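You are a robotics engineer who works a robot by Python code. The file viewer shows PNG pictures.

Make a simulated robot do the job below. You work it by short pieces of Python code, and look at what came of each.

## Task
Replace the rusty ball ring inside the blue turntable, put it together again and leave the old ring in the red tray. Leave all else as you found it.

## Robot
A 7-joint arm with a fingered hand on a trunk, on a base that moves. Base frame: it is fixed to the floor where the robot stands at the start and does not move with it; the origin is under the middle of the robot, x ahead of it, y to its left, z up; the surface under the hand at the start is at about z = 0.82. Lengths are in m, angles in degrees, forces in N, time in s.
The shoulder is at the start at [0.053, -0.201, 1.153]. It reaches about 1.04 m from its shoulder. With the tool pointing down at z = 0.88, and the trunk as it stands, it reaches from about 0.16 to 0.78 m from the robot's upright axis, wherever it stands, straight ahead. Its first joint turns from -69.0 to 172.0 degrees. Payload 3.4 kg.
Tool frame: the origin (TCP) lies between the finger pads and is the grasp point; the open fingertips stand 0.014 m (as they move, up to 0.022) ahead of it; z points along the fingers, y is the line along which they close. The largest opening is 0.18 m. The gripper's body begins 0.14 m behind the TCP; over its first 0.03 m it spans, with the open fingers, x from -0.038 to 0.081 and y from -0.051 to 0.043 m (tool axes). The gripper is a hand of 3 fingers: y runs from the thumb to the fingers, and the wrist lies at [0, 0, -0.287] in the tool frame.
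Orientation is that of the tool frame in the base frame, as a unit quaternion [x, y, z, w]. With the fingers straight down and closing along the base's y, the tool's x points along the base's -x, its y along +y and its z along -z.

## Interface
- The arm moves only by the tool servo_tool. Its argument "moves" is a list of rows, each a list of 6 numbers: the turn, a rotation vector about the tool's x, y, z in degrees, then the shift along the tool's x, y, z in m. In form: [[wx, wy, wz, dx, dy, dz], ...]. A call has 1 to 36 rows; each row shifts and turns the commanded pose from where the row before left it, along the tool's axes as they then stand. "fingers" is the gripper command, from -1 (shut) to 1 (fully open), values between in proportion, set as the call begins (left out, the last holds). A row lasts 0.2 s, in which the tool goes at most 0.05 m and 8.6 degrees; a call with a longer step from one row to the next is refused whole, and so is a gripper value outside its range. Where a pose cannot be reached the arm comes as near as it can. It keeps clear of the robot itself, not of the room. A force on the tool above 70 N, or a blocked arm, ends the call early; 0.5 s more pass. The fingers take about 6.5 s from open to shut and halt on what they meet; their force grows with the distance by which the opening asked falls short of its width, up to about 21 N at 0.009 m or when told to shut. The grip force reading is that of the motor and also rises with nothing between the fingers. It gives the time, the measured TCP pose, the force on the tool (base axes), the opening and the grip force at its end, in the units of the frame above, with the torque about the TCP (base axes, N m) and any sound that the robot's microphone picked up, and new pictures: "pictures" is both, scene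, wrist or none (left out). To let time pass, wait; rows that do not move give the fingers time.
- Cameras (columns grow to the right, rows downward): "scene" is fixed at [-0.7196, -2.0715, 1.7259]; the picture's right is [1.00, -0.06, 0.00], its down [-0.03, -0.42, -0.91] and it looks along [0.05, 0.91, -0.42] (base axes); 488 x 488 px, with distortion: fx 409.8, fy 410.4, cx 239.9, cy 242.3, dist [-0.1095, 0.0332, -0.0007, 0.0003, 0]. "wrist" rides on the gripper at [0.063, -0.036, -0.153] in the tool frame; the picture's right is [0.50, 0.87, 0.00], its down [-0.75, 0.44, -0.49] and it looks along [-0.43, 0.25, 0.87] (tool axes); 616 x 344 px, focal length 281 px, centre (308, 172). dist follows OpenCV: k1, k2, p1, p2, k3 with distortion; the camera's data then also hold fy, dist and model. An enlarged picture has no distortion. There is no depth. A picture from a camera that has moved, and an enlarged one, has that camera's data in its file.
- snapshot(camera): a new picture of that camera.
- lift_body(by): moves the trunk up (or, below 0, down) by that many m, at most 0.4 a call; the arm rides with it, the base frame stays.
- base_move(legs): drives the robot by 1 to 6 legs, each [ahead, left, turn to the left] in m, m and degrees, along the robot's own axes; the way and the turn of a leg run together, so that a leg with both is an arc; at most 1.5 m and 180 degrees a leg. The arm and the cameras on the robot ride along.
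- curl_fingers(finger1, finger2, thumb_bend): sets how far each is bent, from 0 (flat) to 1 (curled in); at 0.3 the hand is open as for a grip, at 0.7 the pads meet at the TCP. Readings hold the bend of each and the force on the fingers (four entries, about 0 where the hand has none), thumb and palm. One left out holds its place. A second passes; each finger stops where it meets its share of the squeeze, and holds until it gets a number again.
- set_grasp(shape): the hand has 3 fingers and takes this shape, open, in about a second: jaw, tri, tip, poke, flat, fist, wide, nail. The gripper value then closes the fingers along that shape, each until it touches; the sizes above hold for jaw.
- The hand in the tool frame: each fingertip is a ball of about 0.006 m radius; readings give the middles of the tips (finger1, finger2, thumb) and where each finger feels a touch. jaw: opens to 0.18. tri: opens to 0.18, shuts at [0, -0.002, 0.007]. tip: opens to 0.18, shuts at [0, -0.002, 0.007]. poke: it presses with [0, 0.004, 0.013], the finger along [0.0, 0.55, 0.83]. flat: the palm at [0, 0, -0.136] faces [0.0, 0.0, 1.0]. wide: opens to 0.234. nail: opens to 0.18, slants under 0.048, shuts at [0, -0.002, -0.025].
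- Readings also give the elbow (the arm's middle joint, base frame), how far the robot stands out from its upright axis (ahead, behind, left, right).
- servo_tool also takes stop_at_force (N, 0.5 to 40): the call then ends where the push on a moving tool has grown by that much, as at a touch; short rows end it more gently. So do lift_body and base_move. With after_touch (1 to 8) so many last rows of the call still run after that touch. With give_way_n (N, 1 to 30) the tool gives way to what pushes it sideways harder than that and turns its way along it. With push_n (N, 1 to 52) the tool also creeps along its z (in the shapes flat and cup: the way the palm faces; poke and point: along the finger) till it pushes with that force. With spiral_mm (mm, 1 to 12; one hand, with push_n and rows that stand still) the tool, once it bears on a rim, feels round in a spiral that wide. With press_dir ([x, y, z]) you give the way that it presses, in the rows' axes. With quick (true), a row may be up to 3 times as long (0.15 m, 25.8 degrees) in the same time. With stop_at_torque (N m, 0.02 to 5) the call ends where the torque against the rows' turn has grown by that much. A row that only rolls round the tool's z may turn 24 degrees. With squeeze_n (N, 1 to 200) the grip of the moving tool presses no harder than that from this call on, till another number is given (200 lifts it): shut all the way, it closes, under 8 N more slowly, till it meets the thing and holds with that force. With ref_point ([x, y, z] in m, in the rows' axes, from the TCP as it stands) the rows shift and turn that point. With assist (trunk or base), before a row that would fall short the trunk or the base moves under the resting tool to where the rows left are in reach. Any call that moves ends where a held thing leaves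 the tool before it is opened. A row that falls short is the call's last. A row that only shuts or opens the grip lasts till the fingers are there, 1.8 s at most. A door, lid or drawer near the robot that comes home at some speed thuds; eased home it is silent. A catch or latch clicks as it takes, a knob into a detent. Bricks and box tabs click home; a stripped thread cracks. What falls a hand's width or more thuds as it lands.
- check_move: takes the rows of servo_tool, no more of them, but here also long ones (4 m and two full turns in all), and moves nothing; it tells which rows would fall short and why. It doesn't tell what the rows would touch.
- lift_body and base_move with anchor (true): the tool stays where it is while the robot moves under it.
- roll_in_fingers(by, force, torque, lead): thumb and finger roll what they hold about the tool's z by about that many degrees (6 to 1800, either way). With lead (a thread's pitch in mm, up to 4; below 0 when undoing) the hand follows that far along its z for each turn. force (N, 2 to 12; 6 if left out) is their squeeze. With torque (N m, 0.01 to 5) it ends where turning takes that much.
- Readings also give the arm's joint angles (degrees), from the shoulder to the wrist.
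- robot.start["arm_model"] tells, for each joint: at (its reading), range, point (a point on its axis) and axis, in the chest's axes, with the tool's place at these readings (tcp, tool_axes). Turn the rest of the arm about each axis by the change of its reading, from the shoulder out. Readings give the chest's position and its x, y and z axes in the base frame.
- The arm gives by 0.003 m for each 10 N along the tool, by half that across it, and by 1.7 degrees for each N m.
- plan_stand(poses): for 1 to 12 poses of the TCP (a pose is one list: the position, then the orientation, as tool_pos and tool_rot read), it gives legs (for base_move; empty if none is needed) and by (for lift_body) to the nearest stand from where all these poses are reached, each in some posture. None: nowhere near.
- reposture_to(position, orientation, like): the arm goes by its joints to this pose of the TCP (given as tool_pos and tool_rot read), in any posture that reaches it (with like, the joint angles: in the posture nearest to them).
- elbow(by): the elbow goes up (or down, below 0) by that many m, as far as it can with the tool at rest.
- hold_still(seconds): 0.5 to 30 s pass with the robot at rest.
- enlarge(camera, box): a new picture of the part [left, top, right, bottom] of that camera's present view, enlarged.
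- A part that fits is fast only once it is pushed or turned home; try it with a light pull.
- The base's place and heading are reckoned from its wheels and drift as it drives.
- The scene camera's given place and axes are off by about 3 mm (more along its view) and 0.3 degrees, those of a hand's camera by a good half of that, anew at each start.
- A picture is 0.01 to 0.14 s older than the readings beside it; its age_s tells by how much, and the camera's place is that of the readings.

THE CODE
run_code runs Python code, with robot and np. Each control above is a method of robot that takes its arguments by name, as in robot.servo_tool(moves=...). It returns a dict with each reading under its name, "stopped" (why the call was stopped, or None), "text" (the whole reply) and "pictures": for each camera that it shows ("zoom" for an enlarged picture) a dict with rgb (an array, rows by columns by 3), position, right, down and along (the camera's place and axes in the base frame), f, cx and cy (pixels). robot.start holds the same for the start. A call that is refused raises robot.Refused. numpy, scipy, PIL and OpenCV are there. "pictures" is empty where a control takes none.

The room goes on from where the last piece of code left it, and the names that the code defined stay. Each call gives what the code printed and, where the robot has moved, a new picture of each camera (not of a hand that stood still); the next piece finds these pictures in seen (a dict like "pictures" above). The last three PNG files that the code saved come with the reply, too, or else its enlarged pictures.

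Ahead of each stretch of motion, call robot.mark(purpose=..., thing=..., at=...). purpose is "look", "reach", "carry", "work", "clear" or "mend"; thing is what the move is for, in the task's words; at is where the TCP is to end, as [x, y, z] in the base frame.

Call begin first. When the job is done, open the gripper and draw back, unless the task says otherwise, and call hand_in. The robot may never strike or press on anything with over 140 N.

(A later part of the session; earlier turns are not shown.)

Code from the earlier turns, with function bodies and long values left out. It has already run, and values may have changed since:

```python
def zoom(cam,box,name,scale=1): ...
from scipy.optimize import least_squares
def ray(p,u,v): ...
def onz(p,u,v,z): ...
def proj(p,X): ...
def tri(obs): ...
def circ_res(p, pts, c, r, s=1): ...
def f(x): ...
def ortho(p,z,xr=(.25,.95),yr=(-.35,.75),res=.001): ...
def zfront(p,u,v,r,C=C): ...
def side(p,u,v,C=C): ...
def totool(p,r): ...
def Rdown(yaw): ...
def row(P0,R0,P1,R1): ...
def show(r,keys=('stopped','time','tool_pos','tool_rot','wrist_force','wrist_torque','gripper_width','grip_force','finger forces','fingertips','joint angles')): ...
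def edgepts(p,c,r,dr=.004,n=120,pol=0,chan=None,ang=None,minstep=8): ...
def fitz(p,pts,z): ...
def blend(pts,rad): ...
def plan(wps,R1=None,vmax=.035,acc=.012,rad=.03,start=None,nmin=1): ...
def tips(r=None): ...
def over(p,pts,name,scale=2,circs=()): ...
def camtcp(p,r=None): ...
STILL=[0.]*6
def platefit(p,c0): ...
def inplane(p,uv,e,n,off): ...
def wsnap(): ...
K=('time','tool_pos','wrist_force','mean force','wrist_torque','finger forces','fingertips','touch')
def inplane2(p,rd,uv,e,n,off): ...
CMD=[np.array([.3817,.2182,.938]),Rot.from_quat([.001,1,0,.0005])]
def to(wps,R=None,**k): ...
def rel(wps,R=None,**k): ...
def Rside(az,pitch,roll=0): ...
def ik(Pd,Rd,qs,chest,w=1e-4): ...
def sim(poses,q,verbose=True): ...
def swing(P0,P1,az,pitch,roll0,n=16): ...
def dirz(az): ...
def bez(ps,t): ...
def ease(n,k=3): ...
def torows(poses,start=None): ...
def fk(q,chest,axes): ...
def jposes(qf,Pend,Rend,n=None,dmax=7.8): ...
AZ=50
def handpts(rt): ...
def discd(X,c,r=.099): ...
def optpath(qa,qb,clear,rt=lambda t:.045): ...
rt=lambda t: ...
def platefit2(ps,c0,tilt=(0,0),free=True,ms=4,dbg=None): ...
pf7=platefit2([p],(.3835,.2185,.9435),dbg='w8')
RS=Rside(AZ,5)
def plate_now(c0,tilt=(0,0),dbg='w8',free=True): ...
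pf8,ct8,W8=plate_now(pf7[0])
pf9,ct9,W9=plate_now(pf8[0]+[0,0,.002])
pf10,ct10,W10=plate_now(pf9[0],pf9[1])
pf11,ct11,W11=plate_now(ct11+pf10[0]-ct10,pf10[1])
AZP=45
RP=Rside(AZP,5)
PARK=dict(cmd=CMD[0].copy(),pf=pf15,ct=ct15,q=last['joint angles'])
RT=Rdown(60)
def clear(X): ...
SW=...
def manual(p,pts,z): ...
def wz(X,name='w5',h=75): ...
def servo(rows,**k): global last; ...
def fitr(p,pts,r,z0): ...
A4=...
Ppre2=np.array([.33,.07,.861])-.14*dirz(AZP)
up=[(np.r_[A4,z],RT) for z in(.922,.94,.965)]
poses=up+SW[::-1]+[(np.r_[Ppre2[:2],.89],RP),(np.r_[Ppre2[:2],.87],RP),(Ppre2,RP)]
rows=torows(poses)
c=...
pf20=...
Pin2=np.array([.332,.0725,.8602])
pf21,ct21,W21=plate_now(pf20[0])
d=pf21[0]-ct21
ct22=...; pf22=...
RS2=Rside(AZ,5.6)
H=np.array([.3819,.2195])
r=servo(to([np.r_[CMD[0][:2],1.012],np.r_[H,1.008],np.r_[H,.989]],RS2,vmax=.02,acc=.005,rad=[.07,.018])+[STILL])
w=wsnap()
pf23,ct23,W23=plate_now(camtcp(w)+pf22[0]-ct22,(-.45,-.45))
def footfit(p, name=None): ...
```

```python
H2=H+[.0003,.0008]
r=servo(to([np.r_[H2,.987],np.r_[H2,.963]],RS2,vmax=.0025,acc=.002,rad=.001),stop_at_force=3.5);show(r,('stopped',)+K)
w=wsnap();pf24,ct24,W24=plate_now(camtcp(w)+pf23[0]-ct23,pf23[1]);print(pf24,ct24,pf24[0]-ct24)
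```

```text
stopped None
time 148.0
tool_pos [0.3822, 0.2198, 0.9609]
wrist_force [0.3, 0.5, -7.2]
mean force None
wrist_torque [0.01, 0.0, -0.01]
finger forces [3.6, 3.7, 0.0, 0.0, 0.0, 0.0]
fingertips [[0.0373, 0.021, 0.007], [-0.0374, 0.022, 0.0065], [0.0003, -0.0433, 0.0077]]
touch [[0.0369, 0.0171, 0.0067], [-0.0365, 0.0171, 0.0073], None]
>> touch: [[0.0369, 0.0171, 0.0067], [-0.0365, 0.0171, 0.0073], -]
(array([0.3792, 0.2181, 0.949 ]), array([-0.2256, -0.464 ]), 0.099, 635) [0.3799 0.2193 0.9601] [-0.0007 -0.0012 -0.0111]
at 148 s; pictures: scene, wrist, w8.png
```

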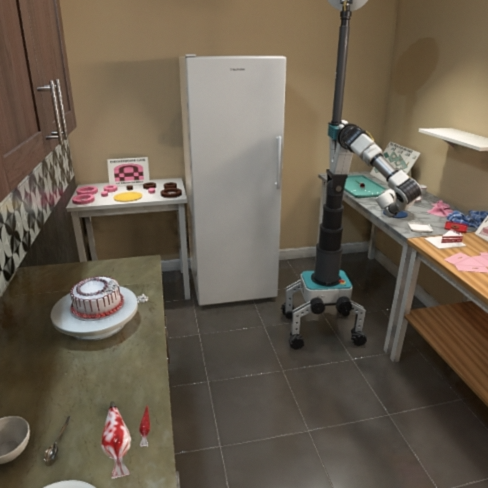

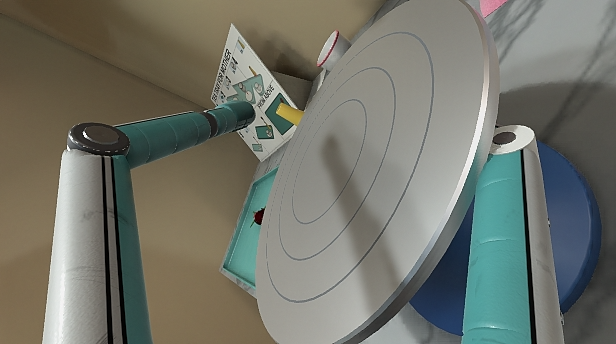

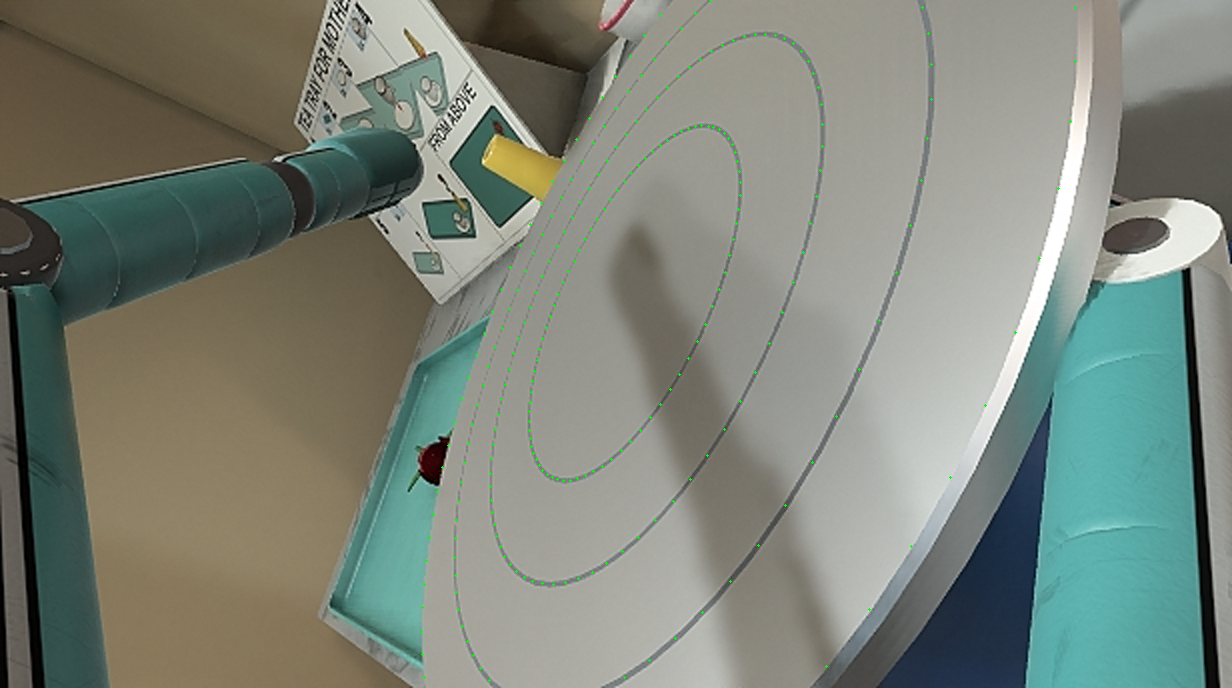

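```python
r=servo(to([np.r_[H2,.947]],RS2,vmax=.003,acc=.003));show(r,('stopped',)+K)
if r['stopped'] and CMD[0][2]>.949:
    r=servo(to([np.r_[H2,.947]],RS2,vmax=.003,acc=.003));show(r,('stopped',)+K)
w=wsnap();pf25,ct25,W25=plate_now(np.r_[(camtcp(w)+pf24[0]-ct24)[:2],.945],(0.1,0));print(pf25,ct25,pf25[0]-ct25)
```

```text
stopped None
time 150.0
tool_pos [0.3808, 0.2198, 0.9457]
wrist_force [0.5, 0.1, -0.4]
mean force None
wrist_torque [-0.01, -0.05, 0.0]
finger forces [0.1, 0.0, 0.0, 0.0, 0.0, 0.0]
fingertips [[0.0376, 0.0208, 0.0077], [-0.0374, 0.0203, 0.0068], [0.0003, -0.0433, 0.0077]]
touch None
(array([0.3801, 0.2174, 0.9448]), array([0.09  , 0.0075]), 0.097, 615) [0.3808 0.2187 0.9461] [-0.0007 -0.0013 -0.0013]
at 150 s; pictures: scene, wrist, w8.png
```

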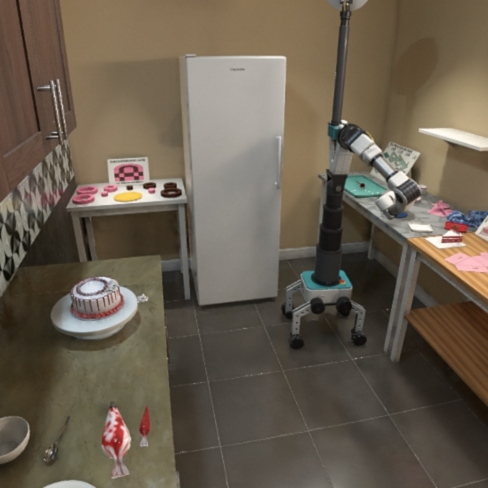

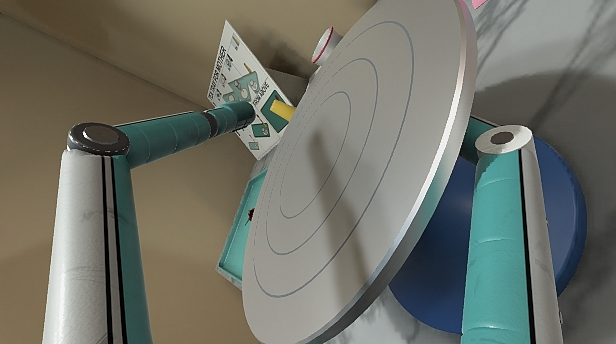

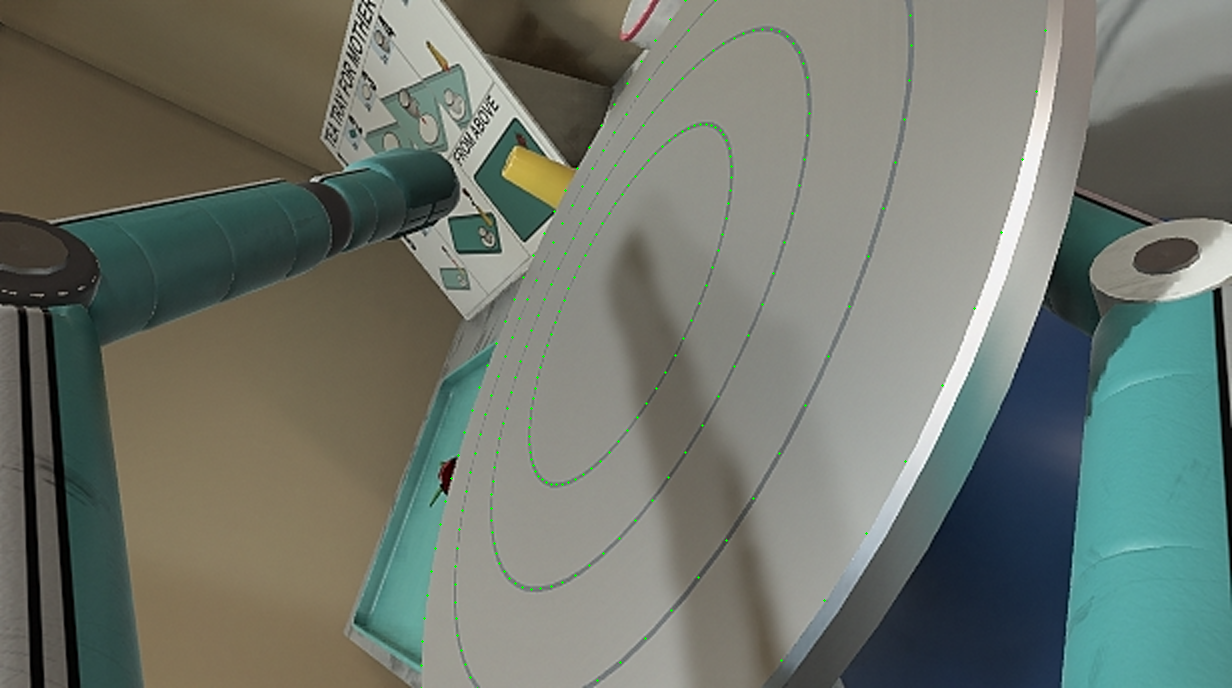

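```python
Pend=CMD[0]-.23*dirz(AZ)
rows=to([Pend],RS2,vmax=.025,acc=.006);print(robot.check_move(moves=rows)['text'])
robot.mark(purpose='clear',thing='blue turntable',at=list(Pend))
r=servo(rows,fingers=.5);show(r)
print(plate_now(pf7[0],dbg=None)[0])
p=wz([.382,.219,.91],h=55)
zoom('scene',[380,170,488,278],'s2',2)
```

```text
every row is in reach
fingertips at the last pose, as now bent (base frame): [[0.266, 0.024, 0.925], [0.209, 0.071, 0.924], [0.242, 0.053, 0.988]]
stopped None
time 154.0
tool_pos [0.233, 0.0429, 0.9461]
tool_rot [0.696, -0.253, 0.231, -0.631]
wrist_force [0.0, -0.3, -0.6]
wrist_torque [-0.03, 0.06, -0.02]
gripper_width 0.1747
grip_force 0.2
finger forces [0.0, 0.0, 0.0, 0.0, 0.1, 0.0]
fingertips [[0.0826, 0.0469, 0.0069], [-0.0809, 0.0475, 0.0063], [0.0006, -0.0939, 0.0062]]
joint angles [44.4, 81.1, -120.2, 119.1, -122.9, -50.9, -20.5]
(array([0.3813, 0.2188, 0.9434]), array([0.0524, 0.0699]), 0.096, 395)
at 154 s; pictures: scene, wrist, w8.png, w5.png, s2.png
```

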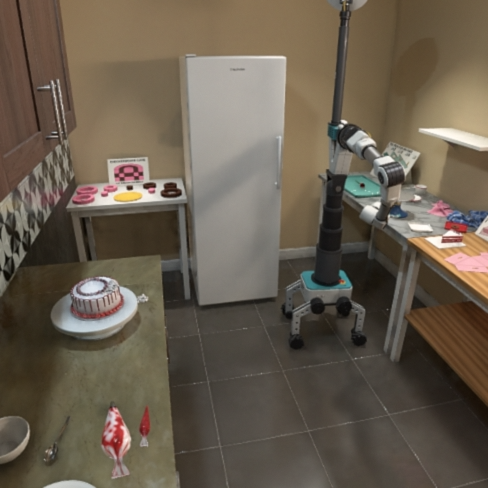

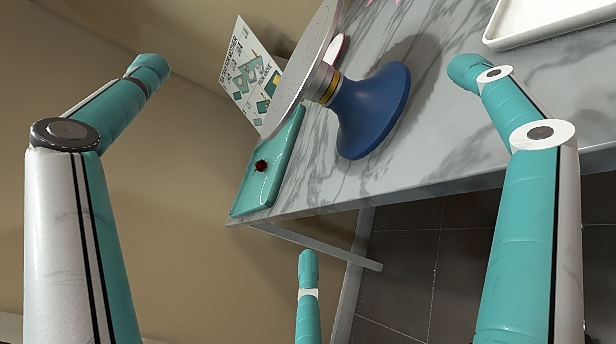

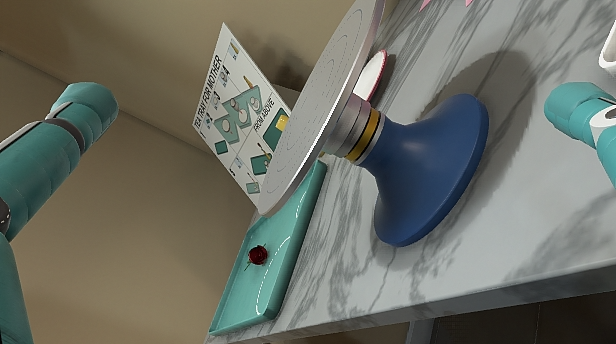

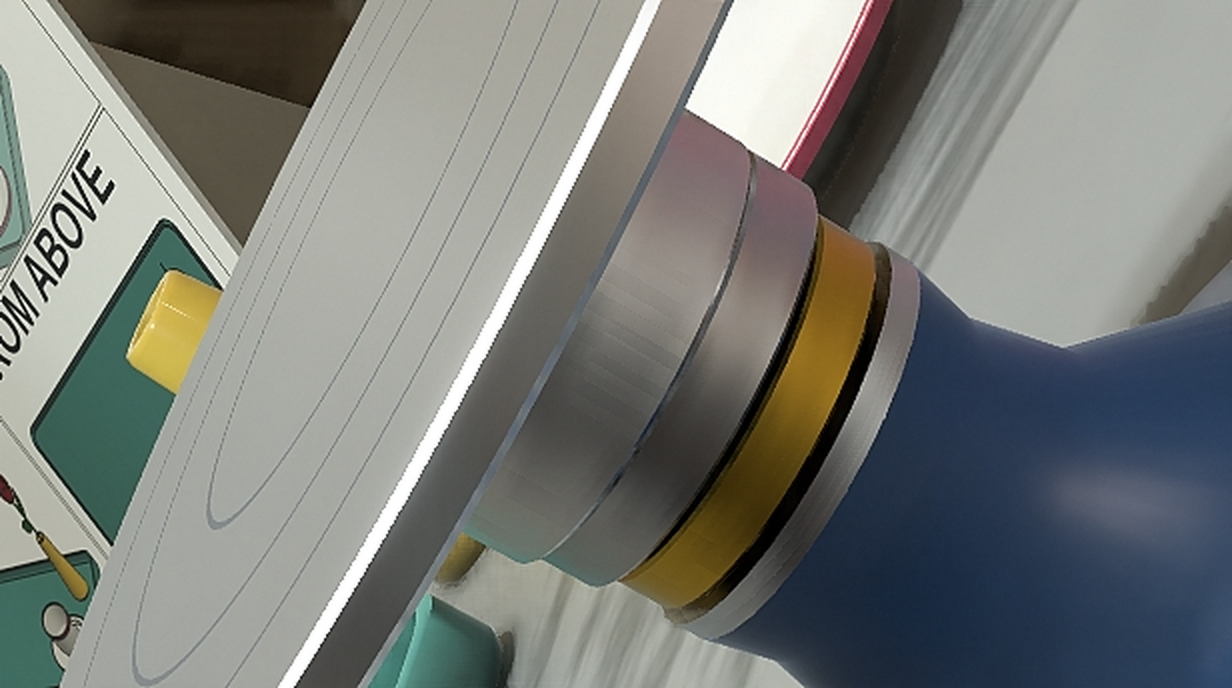

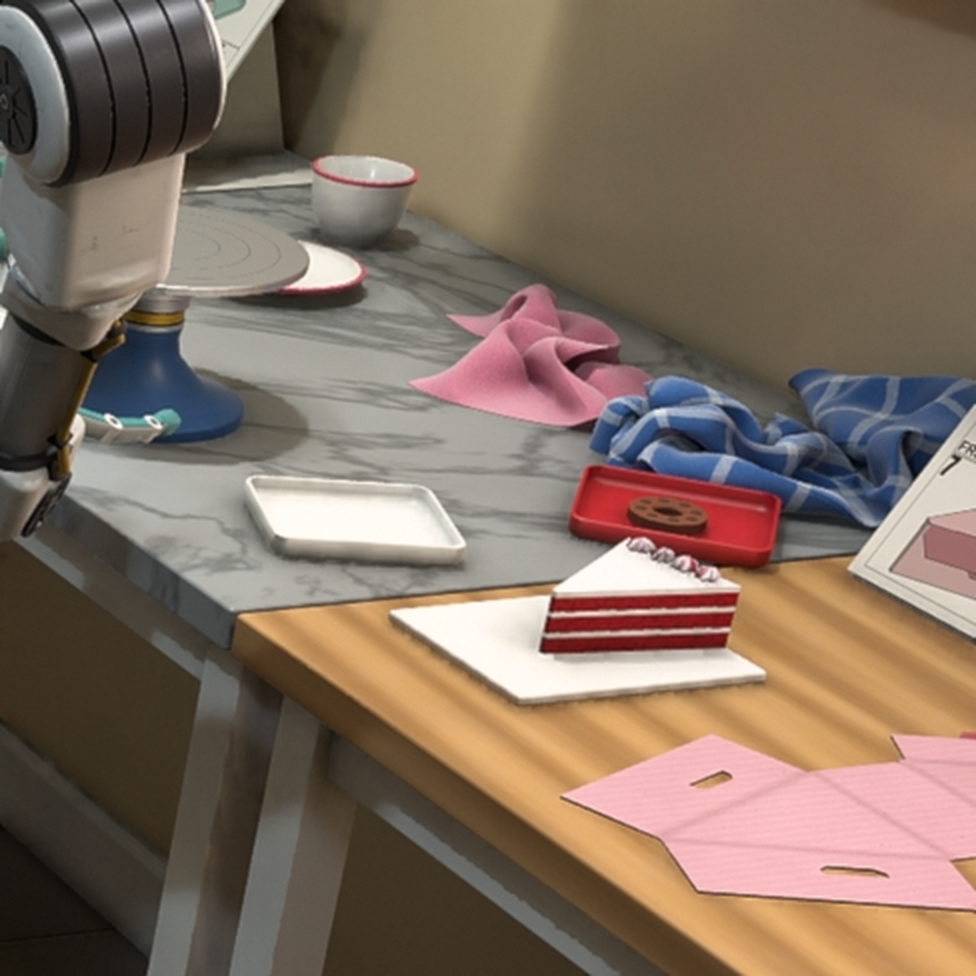

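Request:
hand_in()

```text
Handed in.
```

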